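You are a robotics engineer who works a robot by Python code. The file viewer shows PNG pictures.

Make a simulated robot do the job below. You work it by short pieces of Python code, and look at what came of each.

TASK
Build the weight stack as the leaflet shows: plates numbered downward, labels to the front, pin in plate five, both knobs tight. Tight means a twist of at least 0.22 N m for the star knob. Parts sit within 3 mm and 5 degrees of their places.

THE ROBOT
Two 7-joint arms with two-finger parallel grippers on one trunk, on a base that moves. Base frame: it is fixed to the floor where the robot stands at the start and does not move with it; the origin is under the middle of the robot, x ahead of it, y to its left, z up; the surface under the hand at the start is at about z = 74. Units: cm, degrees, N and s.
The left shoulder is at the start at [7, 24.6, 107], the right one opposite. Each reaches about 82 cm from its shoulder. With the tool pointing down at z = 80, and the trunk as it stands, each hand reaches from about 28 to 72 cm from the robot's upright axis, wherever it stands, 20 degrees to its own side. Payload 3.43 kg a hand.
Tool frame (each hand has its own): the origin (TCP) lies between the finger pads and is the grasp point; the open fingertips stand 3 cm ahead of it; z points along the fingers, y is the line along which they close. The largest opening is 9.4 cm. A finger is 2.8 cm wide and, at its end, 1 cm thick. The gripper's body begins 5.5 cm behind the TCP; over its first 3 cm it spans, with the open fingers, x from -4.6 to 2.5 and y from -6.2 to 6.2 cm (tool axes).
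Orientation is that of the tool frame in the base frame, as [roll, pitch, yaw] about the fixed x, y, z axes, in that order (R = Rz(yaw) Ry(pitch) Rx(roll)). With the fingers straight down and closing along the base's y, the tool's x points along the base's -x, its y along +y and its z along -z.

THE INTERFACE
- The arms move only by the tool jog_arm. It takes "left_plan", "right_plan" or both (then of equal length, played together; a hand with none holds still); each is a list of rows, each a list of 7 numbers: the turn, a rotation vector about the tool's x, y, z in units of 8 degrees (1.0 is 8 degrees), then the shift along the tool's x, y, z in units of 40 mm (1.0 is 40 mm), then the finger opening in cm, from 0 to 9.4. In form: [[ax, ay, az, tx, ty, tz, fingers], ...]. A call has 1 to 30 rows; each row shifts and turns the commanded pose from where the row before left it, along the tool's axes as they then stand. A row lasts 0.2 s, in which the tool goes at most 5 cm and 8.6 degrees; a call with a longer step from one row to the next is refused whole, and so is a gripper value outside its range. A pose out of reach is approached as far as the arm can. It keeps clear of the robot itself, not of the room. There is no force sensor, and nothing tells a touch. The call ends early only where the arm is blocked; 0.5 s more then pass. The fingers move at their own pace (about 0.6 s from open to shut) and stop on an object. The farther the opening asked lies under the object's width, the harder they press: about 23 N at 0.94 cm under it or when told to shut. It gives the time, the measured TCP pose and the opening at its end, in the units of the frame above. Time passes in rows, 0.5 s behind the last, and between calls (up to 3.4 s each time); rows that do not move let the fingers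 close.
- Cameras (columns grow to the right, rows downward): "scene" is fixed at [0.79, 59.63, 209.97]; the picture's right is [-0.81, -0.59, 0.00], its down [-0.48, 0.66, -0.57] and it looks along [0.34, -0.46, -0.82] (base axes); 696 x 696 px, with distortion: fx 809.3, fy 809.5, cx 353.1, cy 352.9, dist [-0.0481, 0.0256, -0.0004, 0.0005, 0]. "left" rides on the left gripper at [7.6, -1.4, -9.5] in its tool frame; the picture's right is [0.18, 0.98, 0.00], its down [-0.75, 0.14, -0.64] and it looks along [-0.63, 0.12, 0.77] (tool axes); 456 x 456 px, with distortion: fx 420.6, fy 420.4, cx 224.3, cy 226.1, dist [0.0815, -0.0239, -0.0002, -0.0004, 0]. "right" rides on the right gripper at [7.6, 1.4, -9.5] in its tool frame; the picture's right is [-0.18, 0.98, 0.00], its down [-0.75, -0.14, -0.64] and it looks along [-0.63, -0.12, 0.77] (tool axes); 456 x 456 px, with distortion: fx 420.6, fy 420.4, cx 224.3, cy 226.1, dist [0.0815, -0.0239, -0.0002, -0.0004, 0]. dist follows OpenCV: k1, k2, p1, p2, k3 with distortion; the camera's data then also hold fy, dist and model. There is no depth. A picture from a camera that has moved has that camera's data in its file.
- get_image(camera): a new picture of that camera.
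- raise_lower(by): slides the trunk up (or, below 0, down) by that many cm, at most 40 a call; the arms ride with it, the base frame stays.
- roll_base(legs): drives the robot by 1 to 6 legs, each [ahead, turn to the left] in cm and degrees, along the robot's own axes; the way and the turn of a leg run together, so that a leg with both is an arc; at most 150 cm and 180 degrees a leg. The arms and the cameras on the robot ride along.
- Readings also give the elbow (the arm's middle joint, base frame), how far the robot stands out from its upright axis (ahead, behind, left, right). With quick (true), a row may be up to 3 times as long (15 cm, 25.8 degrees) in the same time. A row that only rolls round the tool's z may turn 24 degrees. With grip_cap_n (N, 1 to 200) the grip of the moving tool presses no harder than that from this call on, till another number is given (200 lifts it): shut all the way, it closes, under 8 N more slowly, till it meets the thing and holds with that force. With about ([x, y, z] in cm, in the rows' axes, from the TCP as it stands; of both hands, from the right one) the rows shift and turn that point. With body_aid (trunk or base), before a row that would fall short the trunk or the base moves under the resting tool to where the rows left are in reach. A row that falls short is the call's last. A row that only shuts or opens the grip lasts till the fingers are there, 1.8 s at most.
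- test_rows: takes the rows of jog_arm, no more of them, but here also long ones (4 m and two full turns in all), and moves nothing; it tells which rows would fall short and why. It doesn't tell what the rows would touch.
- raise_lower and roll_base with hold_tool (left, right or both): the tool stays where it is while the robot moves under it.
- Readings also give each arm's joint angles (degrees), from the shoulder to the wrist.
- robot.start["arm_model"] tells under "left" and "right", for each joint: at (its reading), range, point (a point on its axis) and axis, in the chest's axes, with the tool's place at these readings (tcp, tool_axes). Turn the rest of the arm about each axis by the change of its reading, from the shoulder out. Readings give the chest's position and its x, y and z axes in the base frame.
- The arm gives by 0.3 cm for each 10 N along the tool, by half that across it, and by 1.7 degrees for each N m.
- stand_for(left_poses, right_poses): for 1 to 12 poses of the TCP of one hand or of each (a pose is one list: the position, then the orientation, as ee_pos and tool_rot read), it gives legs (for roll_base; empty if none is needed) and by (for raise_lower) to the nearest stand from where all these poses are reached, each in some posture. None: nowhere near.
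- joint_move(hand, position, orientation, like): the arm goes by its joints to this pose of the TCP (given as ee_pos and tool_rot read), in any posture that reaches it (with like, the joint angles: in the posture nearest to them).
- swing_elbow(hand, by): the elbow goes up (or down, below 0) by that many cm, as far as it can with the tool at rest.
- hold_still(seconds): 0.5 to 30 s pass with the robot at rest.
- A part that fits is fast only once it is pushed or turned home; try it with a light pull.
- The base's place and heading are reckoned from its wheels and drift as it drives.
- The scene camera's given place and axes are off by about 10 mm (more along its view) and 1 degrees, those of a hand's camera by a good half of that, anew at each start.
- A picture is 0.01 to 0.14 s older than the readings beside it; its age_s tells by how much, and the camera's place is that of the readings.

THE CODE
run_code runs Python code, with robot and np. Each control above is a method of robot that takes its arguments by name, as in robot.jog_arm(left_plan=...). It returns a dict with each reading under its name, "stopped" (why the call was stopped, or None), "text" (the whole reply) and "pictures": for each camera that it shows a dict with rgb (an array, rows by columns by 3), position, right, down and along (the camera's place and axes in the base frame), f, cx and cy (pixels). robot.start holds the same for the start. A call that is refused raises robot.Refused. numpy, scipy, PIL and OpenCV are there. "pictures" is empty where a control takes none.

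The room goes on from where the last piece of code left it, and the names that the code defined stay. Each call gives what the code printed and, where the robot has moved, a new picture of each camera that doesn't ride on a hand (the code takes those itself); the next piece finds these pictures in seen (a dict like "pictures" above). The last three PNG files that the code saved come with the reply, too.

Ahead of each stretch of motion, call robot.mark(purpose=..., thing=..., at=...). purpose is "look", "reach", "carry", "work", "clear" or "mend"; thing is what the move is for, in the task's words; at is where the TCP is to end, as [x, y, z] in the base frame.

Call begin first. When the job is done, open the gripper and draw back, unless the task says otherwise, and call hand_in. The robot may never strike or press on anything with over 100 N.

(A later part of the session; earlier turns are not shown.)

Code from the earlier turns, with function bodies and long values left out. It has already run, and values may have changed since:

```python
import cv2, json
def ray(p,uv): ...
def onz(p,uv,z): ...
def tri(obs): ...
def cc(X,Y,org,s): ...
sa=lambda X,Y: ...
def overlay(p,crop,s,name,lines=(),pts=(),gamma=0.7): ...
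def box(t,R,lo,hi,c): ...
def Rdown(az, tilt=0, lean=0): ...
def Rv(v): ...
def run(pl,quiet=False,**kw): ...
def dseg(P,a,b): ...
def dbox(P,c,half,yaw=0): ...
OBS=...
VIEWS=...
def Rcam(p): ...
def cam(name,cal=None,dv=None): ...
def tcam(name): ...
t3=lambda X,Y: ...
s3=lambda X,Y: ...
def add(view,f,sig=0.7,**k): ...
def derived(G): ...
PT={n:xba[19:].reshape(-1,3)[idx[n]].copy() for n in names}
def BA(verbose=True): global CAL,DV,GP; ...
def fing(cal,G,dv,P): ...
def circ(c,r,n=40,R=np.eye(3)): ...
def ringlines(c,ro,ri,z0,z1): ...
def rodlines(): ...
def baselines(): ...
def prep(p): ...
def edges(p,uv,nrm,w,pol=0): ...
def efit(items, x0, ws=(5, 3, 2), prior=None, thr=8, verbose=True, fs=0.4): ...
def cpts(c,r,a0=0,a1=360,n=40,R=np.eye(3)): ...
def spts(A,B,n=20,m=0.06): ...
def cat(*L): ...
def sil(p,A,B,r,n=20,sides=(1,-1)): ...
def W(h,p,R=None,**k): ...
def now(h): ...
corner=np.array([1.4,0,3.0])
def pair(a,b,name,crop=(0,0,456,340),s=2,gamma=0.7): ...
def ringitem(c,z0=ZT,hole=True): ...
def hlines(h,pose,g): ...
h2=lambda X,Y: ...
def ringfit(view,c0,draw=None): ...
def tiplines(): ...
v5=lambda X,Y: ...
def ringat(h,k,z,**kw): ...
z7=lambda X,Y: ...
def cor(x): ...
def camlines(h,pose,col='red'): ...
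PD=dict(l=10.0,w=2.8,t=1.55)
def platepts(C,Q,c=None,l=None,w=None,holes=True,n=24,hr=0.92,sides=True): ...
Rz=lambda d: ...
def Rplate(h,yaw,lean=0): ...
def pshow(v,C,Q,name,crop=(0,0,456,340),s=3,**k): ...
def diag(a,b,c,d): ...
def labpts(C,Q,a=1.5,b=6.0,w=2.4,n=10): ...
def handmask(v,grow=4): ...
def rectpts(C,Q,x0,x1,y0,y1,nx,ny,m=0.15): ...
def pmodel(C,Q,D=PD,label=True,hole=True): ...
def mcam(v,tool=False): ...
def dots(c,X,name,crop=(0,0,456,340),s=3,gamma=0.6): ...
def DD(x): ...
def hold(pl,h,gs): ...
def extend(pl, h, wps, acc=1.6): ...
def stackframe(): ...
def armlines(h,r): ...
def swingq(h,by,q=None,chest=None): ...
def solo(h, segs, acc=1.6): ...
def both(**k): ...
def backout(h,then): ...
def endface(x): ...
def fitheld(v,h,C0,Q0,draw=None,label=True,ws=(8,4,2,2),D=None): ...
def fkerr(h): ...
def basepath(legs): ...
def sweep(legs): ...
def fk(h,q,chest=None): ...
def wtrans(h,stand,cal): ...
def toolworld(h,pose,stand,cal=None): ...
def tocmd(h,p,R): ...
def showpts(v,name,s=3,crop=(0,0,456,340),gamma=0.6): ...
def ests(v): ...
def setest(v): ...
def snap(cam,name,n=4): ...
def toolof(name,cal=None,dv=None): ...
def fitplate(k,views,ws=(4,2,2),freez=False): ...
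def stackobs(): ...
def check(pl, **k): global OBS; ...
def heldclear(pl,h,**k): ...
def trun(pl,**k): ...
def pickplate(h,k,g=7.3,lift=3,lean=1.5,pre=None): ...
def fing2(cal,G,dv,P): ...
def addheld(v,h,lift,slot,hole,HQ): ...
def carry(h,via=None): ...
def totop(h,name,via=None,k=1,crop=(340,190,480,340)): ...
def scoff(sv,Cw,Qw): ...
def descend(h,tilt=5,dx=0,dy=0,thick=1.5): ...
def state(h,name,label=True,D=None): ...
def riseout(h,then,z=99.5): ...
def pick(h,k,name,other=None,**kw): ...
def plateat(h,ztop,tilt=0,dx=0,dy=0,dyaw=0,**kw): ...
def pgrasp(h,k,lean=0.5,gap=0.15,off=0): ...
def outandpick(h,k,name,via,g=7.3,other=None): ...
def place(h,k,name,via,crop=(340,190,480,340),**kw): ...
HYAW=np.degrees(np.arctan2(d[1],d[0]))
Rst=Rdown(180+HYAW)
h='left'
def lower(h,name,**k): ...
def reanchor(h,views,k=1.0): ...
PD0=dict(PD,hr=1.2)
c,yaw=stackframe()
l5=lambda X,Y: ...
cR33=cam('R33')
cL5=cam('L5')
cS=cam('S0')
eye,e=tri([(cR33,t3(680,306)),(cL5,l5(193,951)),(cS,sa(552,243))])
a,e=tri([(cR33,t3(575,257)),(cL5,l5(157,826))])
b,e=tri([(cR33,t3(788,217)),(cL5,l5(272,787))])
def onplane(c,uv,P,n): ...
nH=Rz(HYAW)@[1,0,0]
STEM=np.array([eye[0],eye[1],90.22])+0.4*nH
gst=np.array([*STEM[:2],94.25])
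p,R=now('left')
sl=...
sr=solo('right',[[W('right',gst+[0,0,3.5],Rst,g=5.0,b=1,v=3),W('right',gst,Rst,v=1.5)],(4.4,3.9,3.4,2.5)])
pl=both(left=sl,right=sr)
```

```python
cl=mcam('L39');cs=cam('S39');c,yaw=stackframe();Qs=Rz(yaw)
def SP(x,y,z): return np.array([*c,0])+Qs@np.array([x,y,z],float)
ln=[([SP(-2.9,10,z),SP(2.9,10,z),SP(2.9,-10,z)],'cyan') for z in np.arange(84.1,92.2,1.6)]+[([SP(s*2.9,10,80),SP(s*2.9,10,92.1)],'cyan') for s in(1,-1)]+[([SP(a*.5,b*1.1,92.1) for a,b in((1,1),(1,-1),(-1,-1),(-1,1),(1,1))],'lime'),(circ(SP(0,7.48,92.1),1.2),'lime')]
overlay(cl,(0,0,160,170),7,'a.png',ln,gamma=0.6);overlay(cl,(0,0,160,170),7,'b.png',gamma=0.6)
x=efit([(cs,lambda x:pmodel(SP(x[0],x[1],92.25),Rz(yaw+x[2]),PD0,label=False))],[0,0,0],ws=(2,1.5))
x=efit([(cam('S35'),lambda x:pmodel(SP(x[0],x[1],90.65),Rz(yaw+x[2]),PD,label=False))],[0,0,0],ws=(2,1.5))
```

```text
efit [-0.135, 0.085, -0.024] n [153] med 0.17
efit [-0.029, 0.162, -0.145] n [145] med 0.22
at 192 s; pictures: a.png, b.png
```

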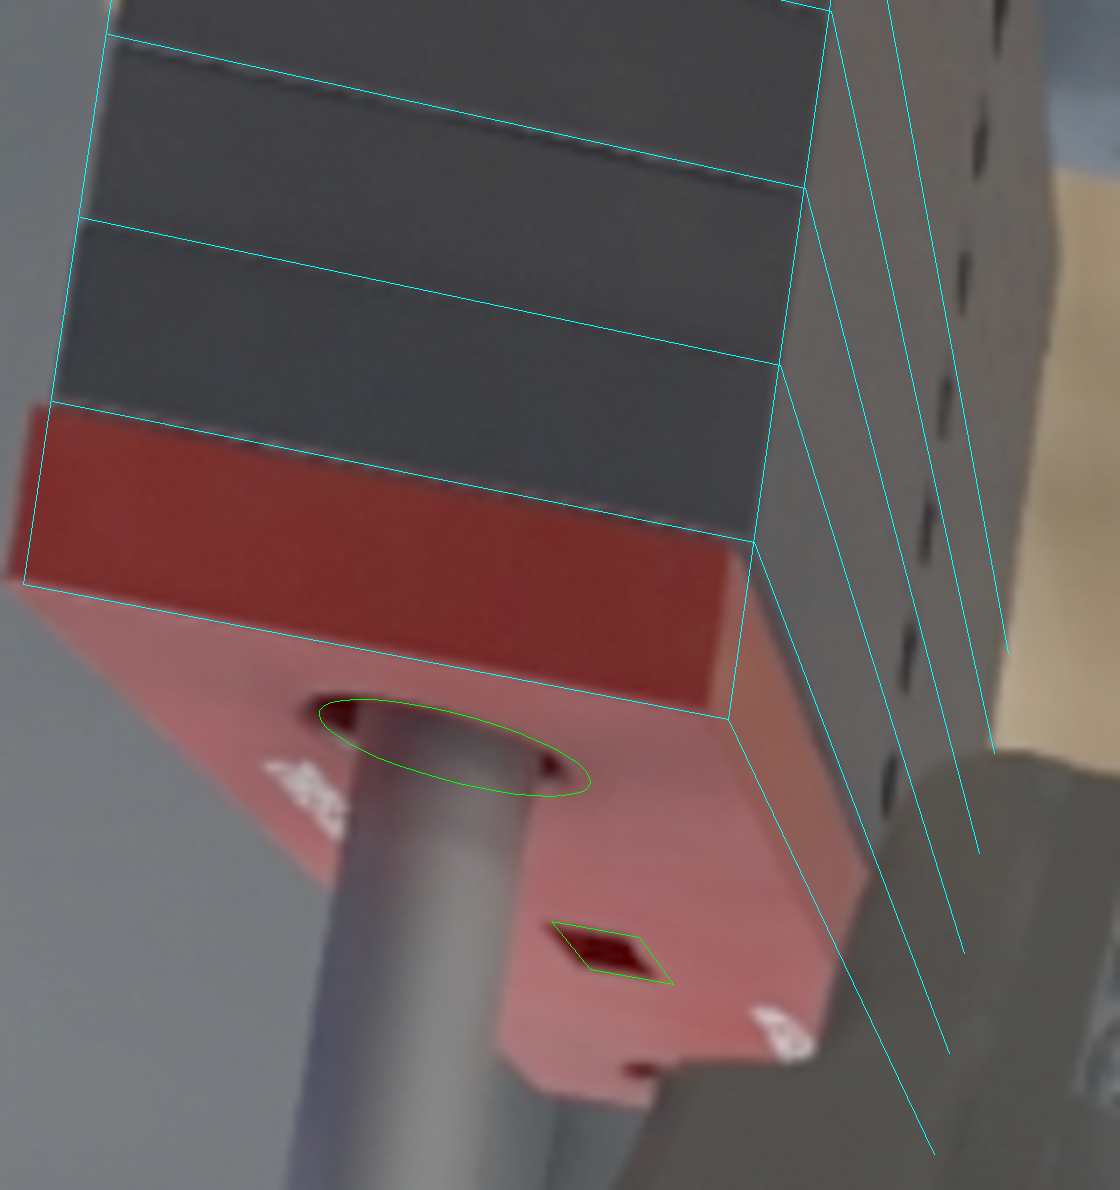

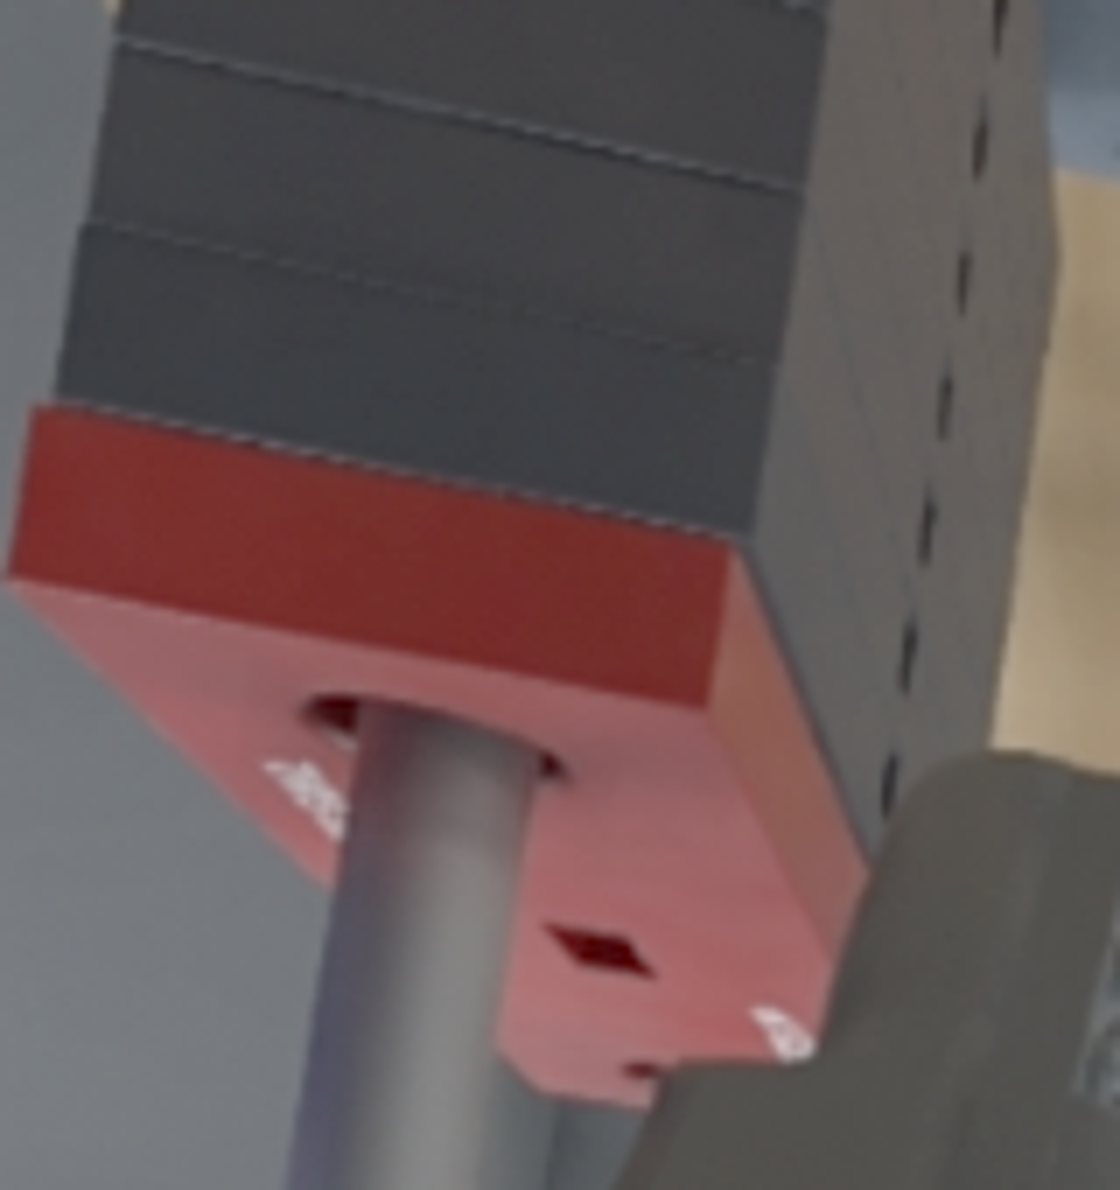

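```python
h='right';ZS=92.05;stackobs()
t,R=toolof('R39');HS=R.T@(STEM-t);QS=R.T@Rz(HYAW);print(HS)
def stemat(z,dx=0,dy=0,**k):
    Qw=Rz(yaw+0.15);R=Qw@QS.T;return W('right',SP(dx,dy,z)-R@HS,R,**k)
p,R=now(h)
pl={h:solo(h,[[W(h,p+[0,0,7],R,v=2.2,b=1),W(h,p+[-4,6,17],R,b=5,v=3.8),stemat(110.3,9,-1.5,b=4,v=3.8),stemat(110,1,0,b=0.8,v=3),stemat(109,-0.07,0,v=1.5)]],acc=1.1)}
check(pl)
sh=np.array([HS+QS@[0,s,-z] for s in(-1,1) for z in np.linspace(0,15.8,20)]);print({k:round(min(f(sh@R.T+p).min() for p,R,g in pl[h]),1) for k,f in OBS.items()})
robot.mark(purpose='carry',thing='selector stem',at=stemat(92.05)['p'].tolist())
r=trun(pl)
snap('right','R40');snap('left','L40');snap('scene','S40')
def stemlines(v,L=15.75):
    t,R=toolof(v);return box(t+R@HS,R@QS,(-0.4,-1,-L),(0.4,1,0),'lime')
def slotlines(dx=-0.13): return [([SP(dx+a*.5,b*1.1,ZS) for a,b in((1,1),(1,-1),(-1,-1),(-1,1),(1,1))],'cyan')]
overlay(cam('R40'),(170,0,290,170),7,'a.png',stemlines('R40')+slotlines());overlay(cam('L40'),(40,100,130,200),10,'b.png',stemlines('R40')+slotlines());overlay(cam('S40'),(375,260,435,340),12,'c.png',stemlines('R40')+slotlines())
```

```text
[0.15 0.13 4.08]
right 17 rows; near: {}
  q end [ 152.55   26.54   68.13  105.64   -0.93 -106.94  103.45] elbow [ 30.07 -44.56 130.49] max ik err 0.0
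{'table': np.float64(0.8), 'rodR': np.float64(6.0), 'rodL': np.float64(5.4), 'pin': np.float64(15.9), 'pulley': np.float64(6.3), 'leaflet': np.float64(50.0), 'stack': np.float64(1.2)}
right pos [ 45.73 -14.6  113.04] err [ 0.06  0.12 -0.04] rot err [-0.22  0.08 -0.08] w 3.59 elbow [29.92, -44.32, 130.52] q [153.1, 26.0, 67.6, 105.6, -0.5, -106.7, 103.0]
clock 195.7 stopped None chest [10.7, -8.87, 106.86]
at 196 s; pictures: scene, a.png, b.png, c.png
```

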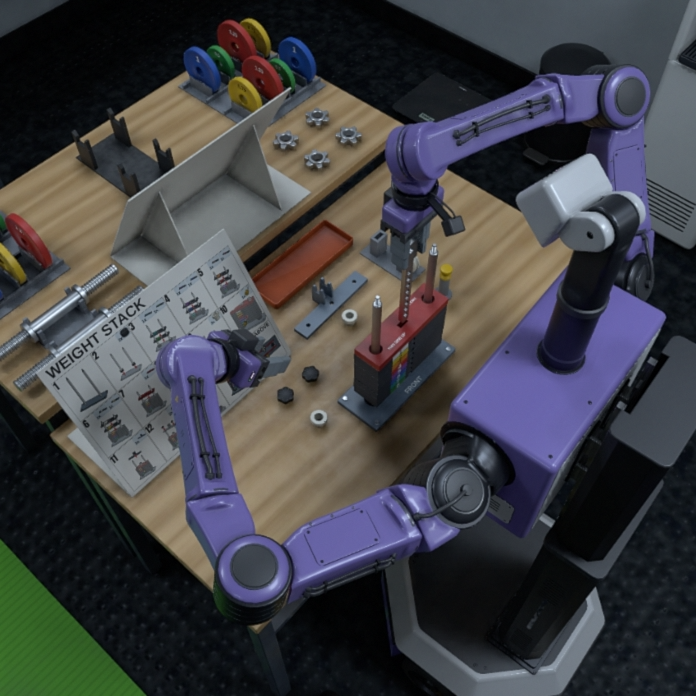

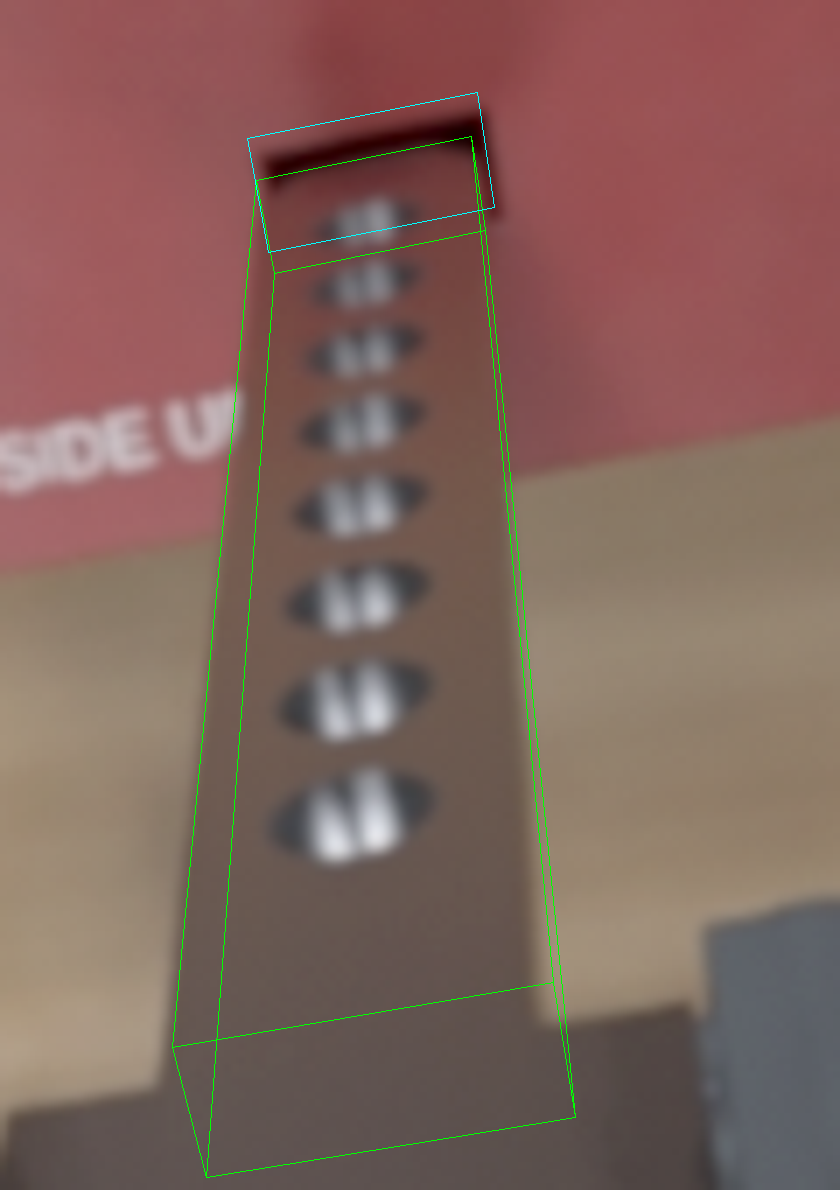

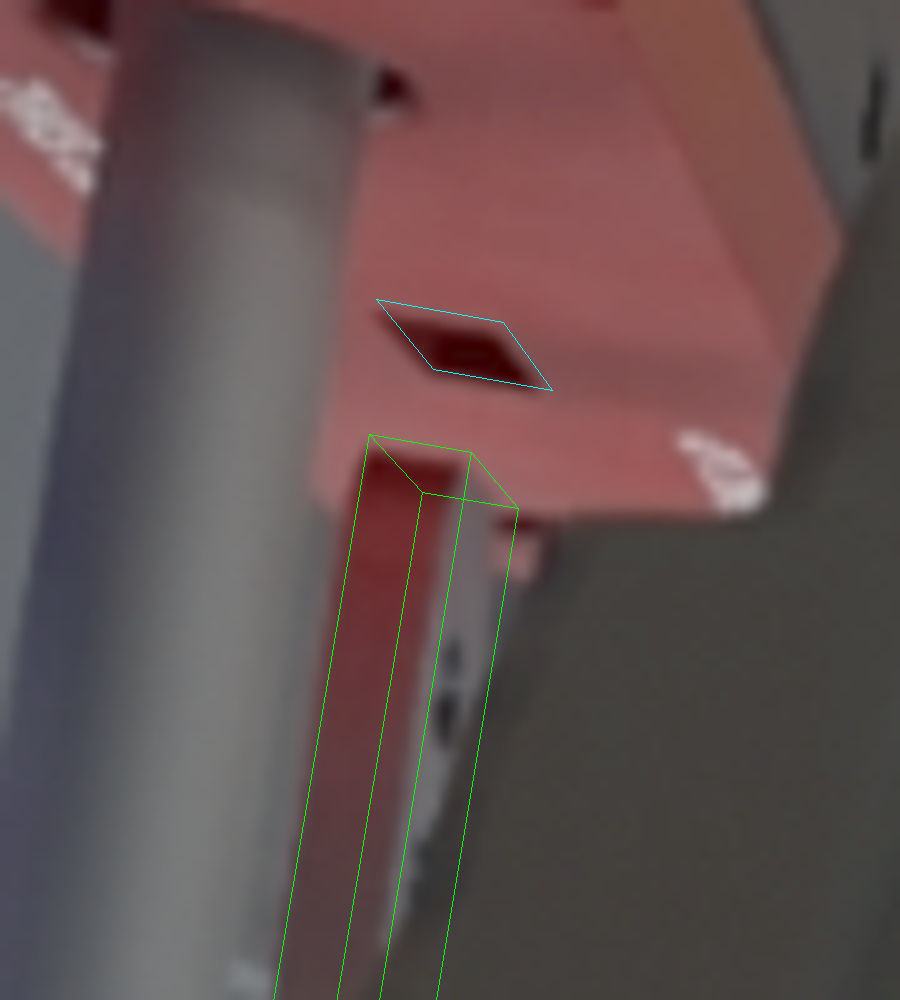

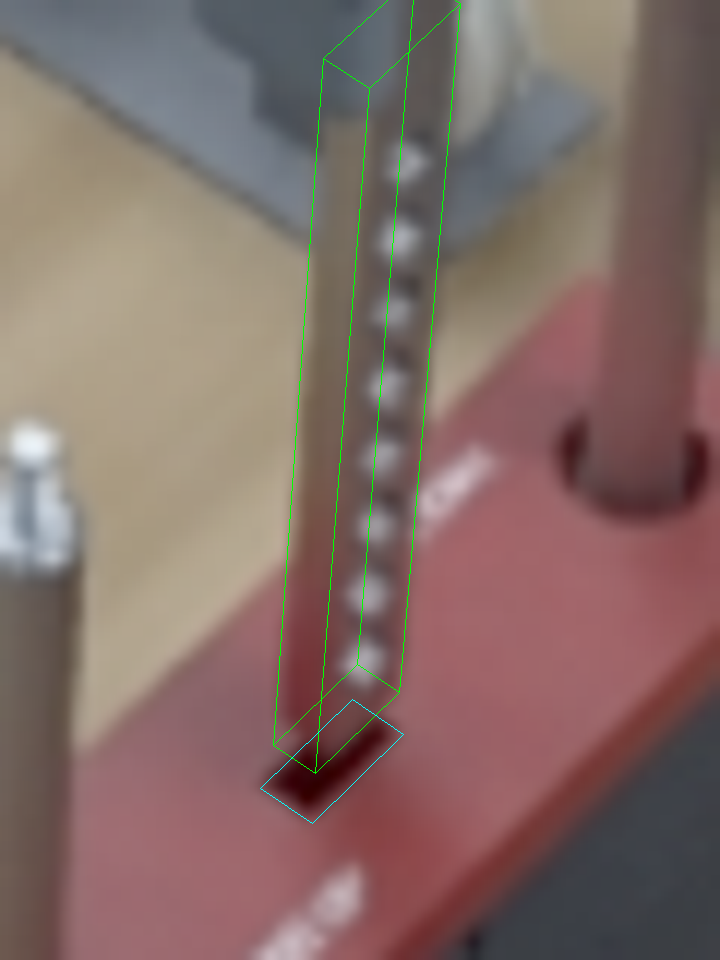

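```python
def stemfit(vr,vl,z0=1.2,z1=6):
    t,R=toolof(vr);T=t+R@HS;Qw=R@QS;cl=cam(vl);cr=cam(vr);print('model tip',Qs.T@(T-15.75*Qw[:,2]-SP(0,0,0)))
    def line(x,a,b,za,zb,n=14): return spts(T+Qw@[a+x[0],b+x[1],-15.75+za],T+Qw@[a+x[0],b+x[1],-15.75+zb],n,0)
    xs=efit([(cl,lambda x:cat(line(x,-.4,1,z0,z1),line(x,.4,1,z0,z1))),(cr,lambda x:cat(*[cpts(T+Qw@[-0.4+x[2],x[1],-2.8-1.6*k],0.5,n=12,R=Qw@Rv([0,np.pi/2,0])) for k in (5,6,7)]))],[0,0,0],ws=(2,1.5),thr=5)
    return xs
xs=stemfit('R40','L40')
xl=efit([(cam('L40'),lambda x:rectpts(SP(x[0],x[1],ZS),Qs,-.47,.47,-1.05,1.05,8,8))],[-0.13,0],ws=(2,1.5))
xr=efit([(cam('R40'),lambda x:cat(spts(SP(x[0]-.5,x[1]-1.1,ZS),SP(x[0]-.5,x[1]+1.1,ZS),12,0.1),spts(SP(x[0]-.5,x[1]+1.1,ZS),SP(x[0]+.4,x[1]+1.1,ZS),8,0.1),spts(SP(x[0]-.5,x[1]-1.1,ZS),SP(x[0]-.3,x[1]-1.1,ZS),4,0.3)))],[0.05,0.1],ws=(2,1.5))
overlay(cam('R40'),(195,5,250,55),18,'a.png',gamma=0.5);overlay(cam('L40'),(65,120,105,170),20,'b.png',gamma=0.6)
```

```text
model tip [-0.14  0.   93.14]
efit [-0.09, 0.0, 0.089] n [24, 35] med 0.25
efit [-0.249, -0.333] n [31] med 0.17
efit [0.028, 0.081] n [24] med 0.13
at 196 s; pictures: a.png, b.png
```

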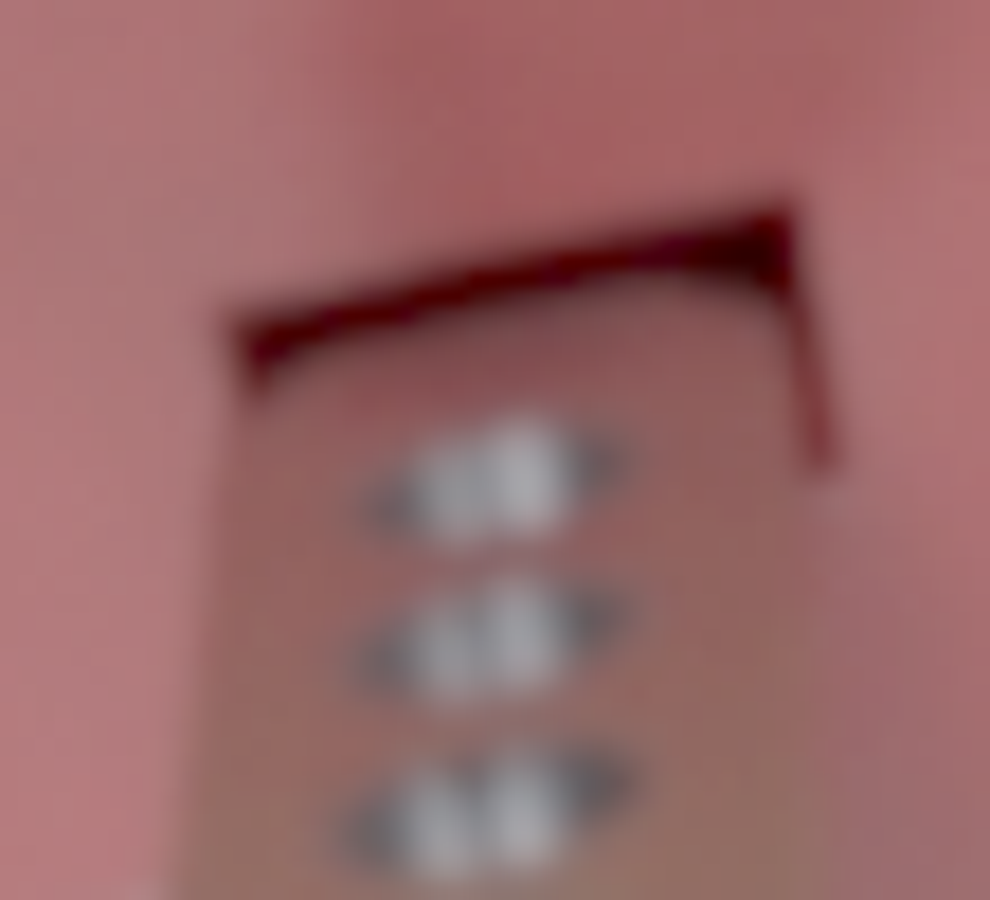

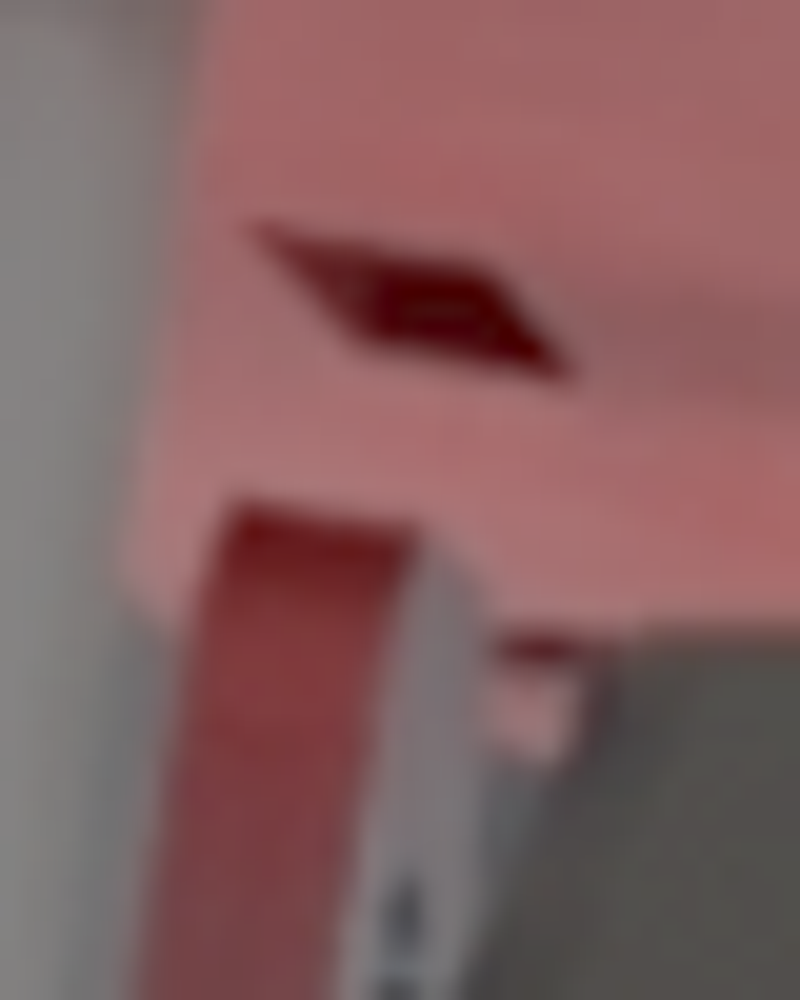

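```python
SX,SY=-0.07+0.12,0.08
r=run({h:solo(h,[[stemat(108.4,SX,SY,v=0.4,b=0.1),stemat(106.9,SX,SY,v=0.4)]])});print(fkerr(h))
snap('right','R41');snap('left','L41');xs=stemfit('R41','L41',2.2,7)
overlay(cam('R41'),(170,0,290,200),5,'a.png',stemlines('R41'),gamma=0.6);overlay(cam('L41'),(0,50,130,200),6,'b.png',gamma=0.6)
```

```text
right pos [ 45.82 -14.73 111.1 ] err [ 0.02 -0.08  0.12] rot err [-0.22  0.08 -0.08] w 3.59 elbow [30.39, -44.84, 129.97] q [151.0, 26.8, 67.7, 108.0, -4.1, -103.7, 102.9]
clock 197.2 stopped None chest [10.7, -8.86, 106.87]
[ 0.01 -0.01  0.1 ]
model tip [ 0.06 -0.   91.19]
efit [-0.091, -0.007, 0.093] n [24, 36] med 0.28
at 197 s; pictures: scene, a.png, b.png
```

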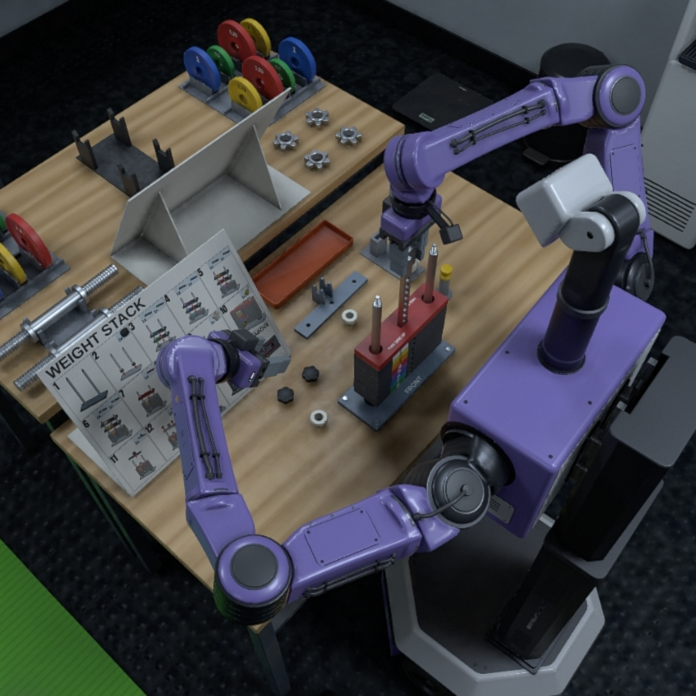

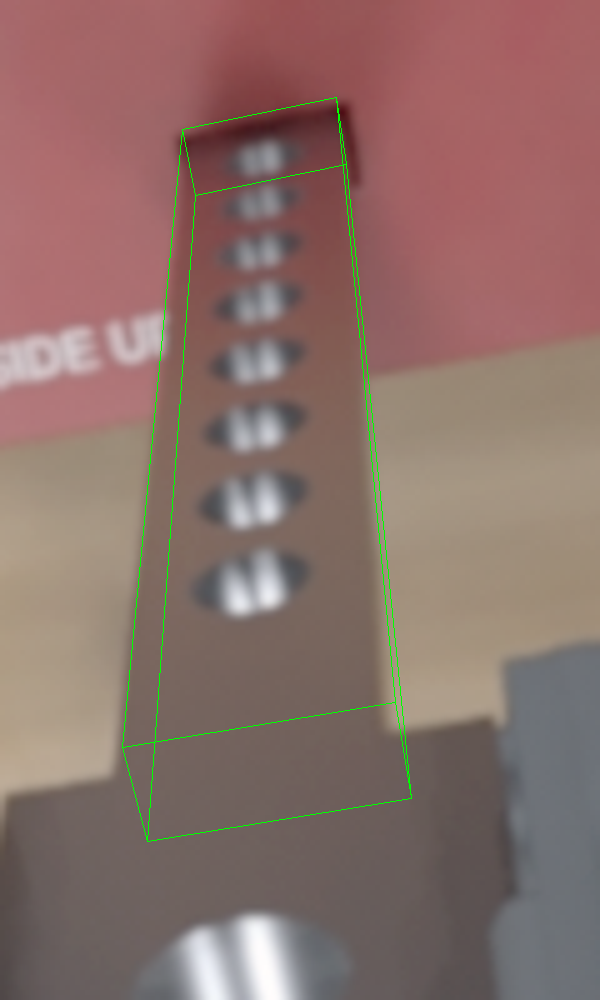

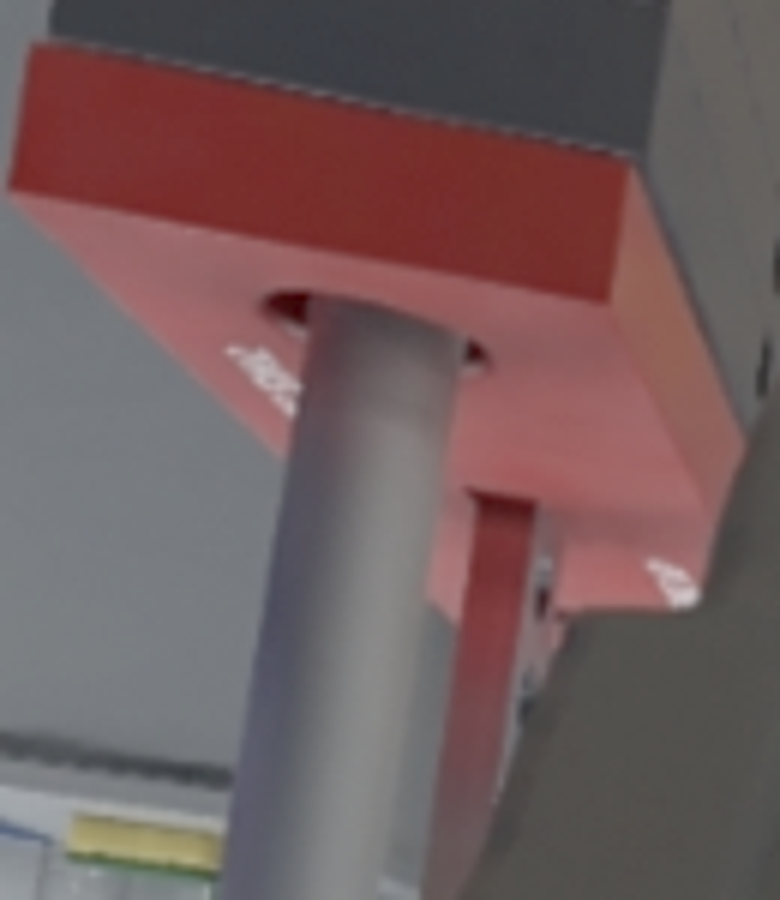

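```python
SY=0.15
def stemslip(v):
    a=prep(VIEWS['R41']['p'])[190:260,150:270].mean(2).astype(np.float32);b=prep(VIEWS[v]['p'])[190:260,150:270].mean(2).astype(np.float32)
    return np.array(cv2.phaseCorrelate(a,b,cv2.createHanningWindow(a.shape[::-1],cv2.CV_32F))[0])
r=run({h:solo(h,[[stemat(105.4,SX,SY,v=0.45,b=0.1),stemat(103,SX,SY,v=0.7)]])});print(fkerr(h))
snap('right','R42');snap('left','L42');print('slip px',stemslip('R42'))
overlay(cam('R42'),(170,0,290,260),4,'a.png',stemlines('R42'),gamma=0.6);overlay(cam('L42'),(0,50,130,200),6,'b.png',gamma=0.6)
```

```text
right pos [ 45.79 -14.65 107.18] err [-0.01 -0.07  0.1 ] rot err [-0.21  0.18 -0.08] w 3.59 elbow [31.63, -45.11, 128.94] q [147.9, 27.5, 67.0, 112.7, -10.5, -97.5, 102.4]
clock 199.2 stopped None chest [10.61, -8.91, 106.72]
[-0.11 -0.07  0.1 ]
slip px [ 0.13 -0.1 ]
at 199 s; pictures: scene, a.png, b.png
```

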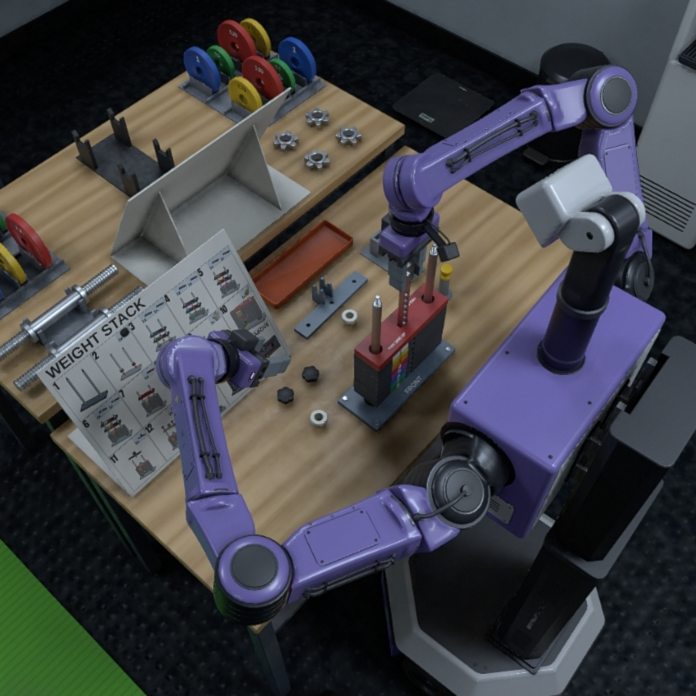

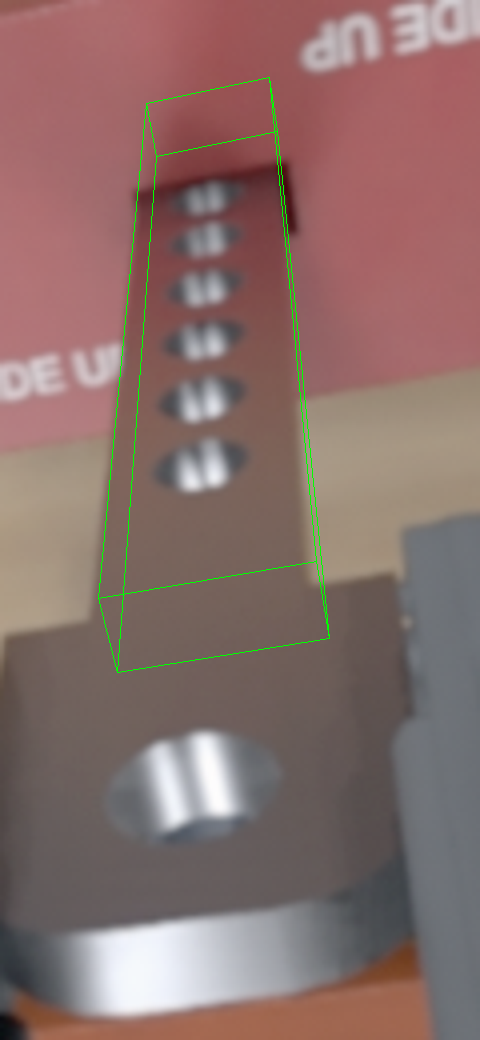

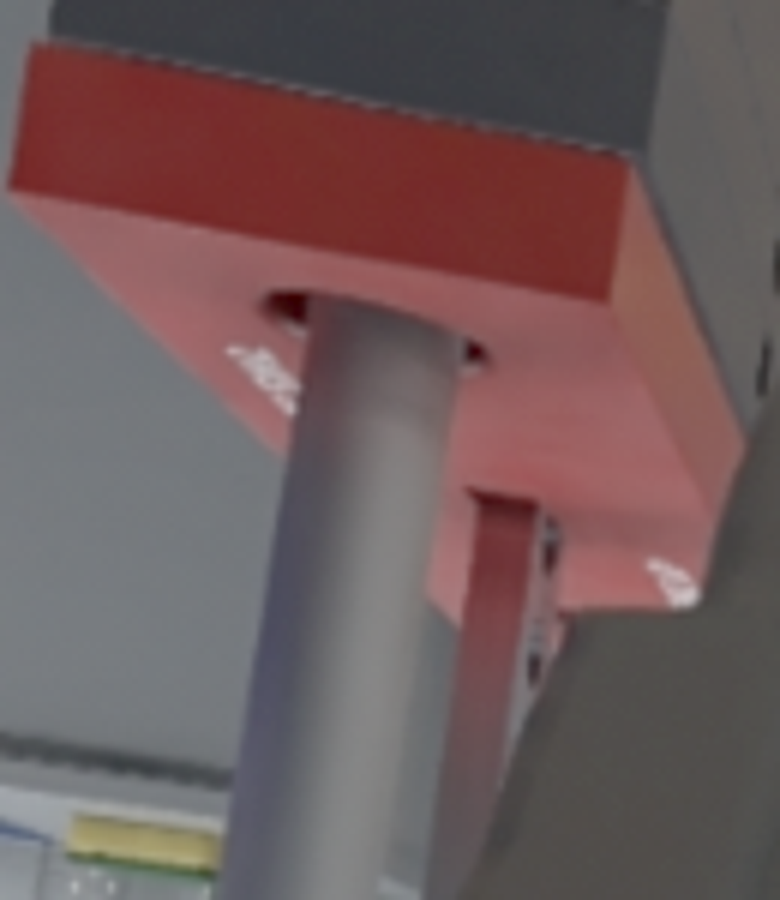

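```python
pl={h:solo(h,[[stemat(93.6,SX,SY,v=1.0,b=0.1),stemat(92.5,SX+0.22,SY,v=0.5,b=0.1),stemat(92.05,SX+0.22,SY,v=0.4)]])};check(pl,thr=1.8)
r=run(pl);print(fkerr(h))
snap('right','R43');snap('left','L43');print('slip px',stemslip('R43'))
overlay(cam('R43'),(130,90,330,290),4,'a.png',gamma=0.6);overlay(cam('L43'),(0,50,130,200),6,'b.png',gamma=0.6)
```

```text
right 14 rows; near: {('finger', 'stack'): (1.06, 13)}
  q end [138.14  26.23  61.61 121.63 -30.4  -79.98 102.18] elbow [ 35.65 -44.78 125.99] max ik err 0.02
right pos [ 45.83 -14.55  96.24] err [-0.19  0.05  0.11] rot err [-0.31  0.19 -0.08] w 3.59 elbow [35.65, -44.71, 126.37] q [138.5, 25.8, 61.4, 121.7, -29.8, -80.0, 102.1]
clock 202.4 stopped None chest [10.46, -8.88, 106.72]
[-0.37  0.05 -0.05]
slip px [ 0.13 -0.24]
at 202 s; pictures: scene, a.png, b.png
```

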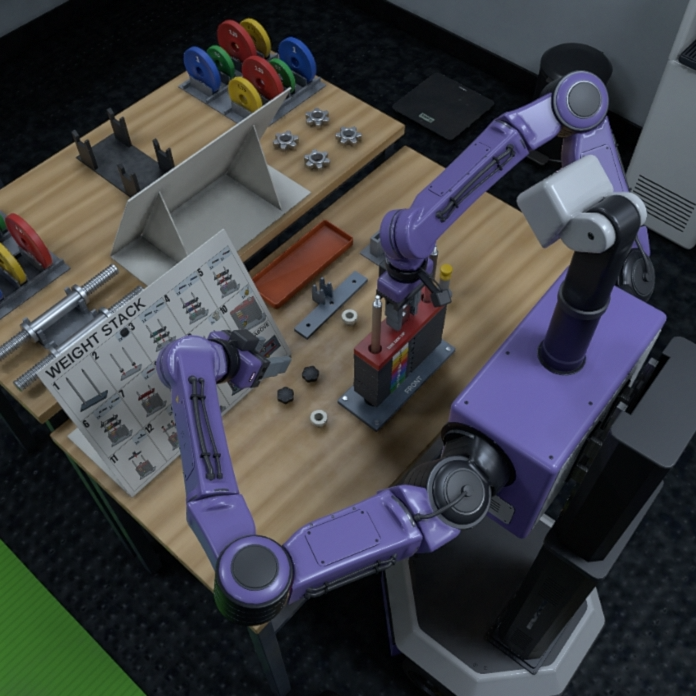

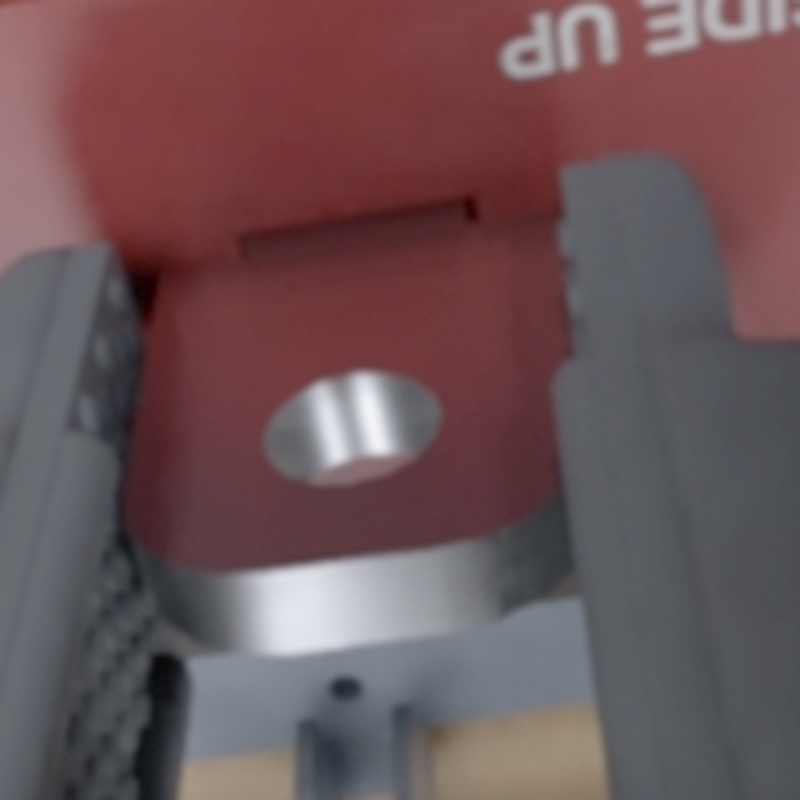

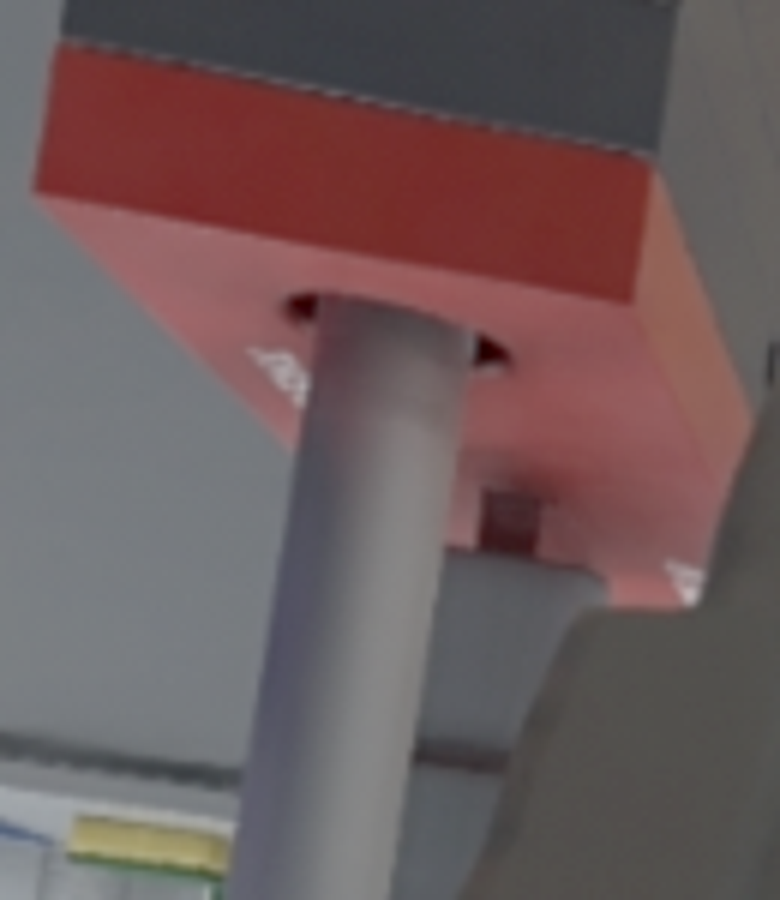

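```python
print(PT['bushR'],PT['bushL'])
OBS['stemhead']=lambda P:dbox(P,SP(0,0,94.2),np.array([0.4,1.8,2.2]),yaw)
OBS['xbar']=lambda P:np.minimum(dbox(P,np.array([66.55,-21.2,74.5]),np.array([1.8,10,0.5]),3-6),dbox(P,np.array([68.8,-21.3,76.5]),np.array([1.8,1.5,2.5]),0))
OBS['holder']=lambda P:np.minimum(dbox(P,np.array([63.2,-38.85,74.2]),np.array([7,3,0.3]),HYAW),dbox(P,np.array([67.3,-39.3,76.7]),np.array([1.1,1.7,2.7]),HYAW))
OBS['knobs']=lambda P:np.minimum(dseg(P,[59.7,2.3,74],[59.7,2.3,74.5]),dseg(P,[58.7,-4.5,74],[58.7,-4.5,74.5]))-1.7
OBS['base']=lambda P:dbox(P,SP(0,0,74.6),np.array([5,12.5,0.6]),yaw)
RBr=Rdown(-115,-48);RBl=Rdown(90,-48)
def bushpose(b,R,zc,back=0.45):
    f=R[:,2].copy();f[2]=0;f/=np.linalg.norm(f);return np.array([b[0],b[1],zc])+back*f-R@corner,f
gR,fR=bushpose(PT['bushR'],RBr,74.95);gL,fL=bushpose(PT['bushL'],RBl,74.95)
p,R=now('right')
sr=solo('right',[(4.4,5.2),[W('right',p+[0,0,6],R,v=3,b=3),W('right',p+[13,-4,6.5],Rdown(-165,-12),b=5),W('right',gR-2.5*fR+[0,0,4.0],RBr,g=5.0)]])
sl=solo('left',[[W('left',gL-2.5*fL+[0,0,4.0],RBl,g=5.0)]])
pl=both(left=sl,right=sr);check(pl,thr=1.6)
check({'right':[(W('right',gR,RBr)['p'],W('right',gR,RBr)['R'],4.6)],'left':[(W('left',gL,RBl)['p'],W('left',gL,RBl)['R'],4.6)]},arm=False)
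```

```text
[ 60.99 -20.05  76.32] [51.4   2.77 76.32]
left 17 rows; near: {}
  q end [101.48  74.48  56.13 121.79 -39.47 -45.74 -58.13] elbow [ 29.27  42.44 107.13] max ik err 0.01
right 17 rows; near: {('finger', 'stack'): (1.05, 0), ('finger', 'stemhead'): (0.39, 0), ('cam', 'rodR'): (0.7, 8)}
  q end [ 87.78  62.17  72.33 113.55 -67.57 -31.69 -22.6 ] elbow [ 31.9  -58.47 105.21] max ik err 0.02
right 1 rows; near: {('finger', 'table'): (0.85, 0), ('finger', 'xbar'): (0.59, 0)}
left 1 rows; near: {('finger', 'table'): (0.85, 0)}
at 202 s; pictures: none, as the robot has not moved
```

```python
sr=solo('right',[(4.4,5.2),[W('right',p+[0,0,5.5],R,v=3,b=2.5),W('right',p+[15,-1.5,5.5],Rdown(-180,-3),b=5),W('right',gR-2.5*fR+[0,0,4.0],RBr,g=5.0)]])
pl=both(left=sl,right=sr);check(pl,thr=2.2)
robot.mark(purpose='reach',thing='bushings',at=gR.tolist())
r=trun(pl)
snap('right','R44');snap('left','L44');snap('scene','S44')
def bushlines(b,zt=76.25): return [(circ([b[0],b[1],z],r_),col) for z,r_,col in((zt,0.85,'red'),(zt,1.65,'lime'),(zt-0.8,1.65,'lime'),(zt-2.2,1.15,'cyan'))]
overlay(cam('R44'),(110,0,340,200),4,'a.png',bushlines(PT['bushR']));overlay(cam('L44'),(130,0,360,200),4,'b.png',bushlines(PT['bushL']))
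```

```text
left 19 rows; near: {}
  q end [101.48  74.48  56.13 121.79 -39.47 -45.74 -58.13] elbow [ 29.27  42.44 107.13] max ik err 0.01
right 19 rows; near: {('body', 'rodR'): (2.03, 1), ('body', 'rodL'): (2.17, 3), ('finger', 'stack'): (1.05, 0), ('finger', 'stemhead'): (0.39, 0), ('cam', 'pin'): (2.13, 18)}
  q end [ 88.41  62.07  71.61 113.55 -67.3  -31.38 -22.84] elbow [ 31.94 -58.45 105.35] max ik err 0.01
left pos [51.76  6.55 82.24] err [0.17 0.15 0.24] rot err [ 0.1   0.   -0.11] w 4.99 elbow [29.41, 42.35, 107.19] q [103.7, 75.1, 55.0, 122.5, -39.2, -46.6, -57.1]
right pos [ 60.15 -23.03  81.95] err [ 0.17 -0.31 -0.05] rot err [-0.06  0.1   0.36] w 5.11 elbow [32.2, -58.58, 105.62] q [90.7, 62.3, 69.7, 113.7, -65.1, -31.3, -24.4]
clock 206.7 stopped None chest [10.68, -8.89, 106.29]
at 207 s; pictures: scene, a.png, b.png
```

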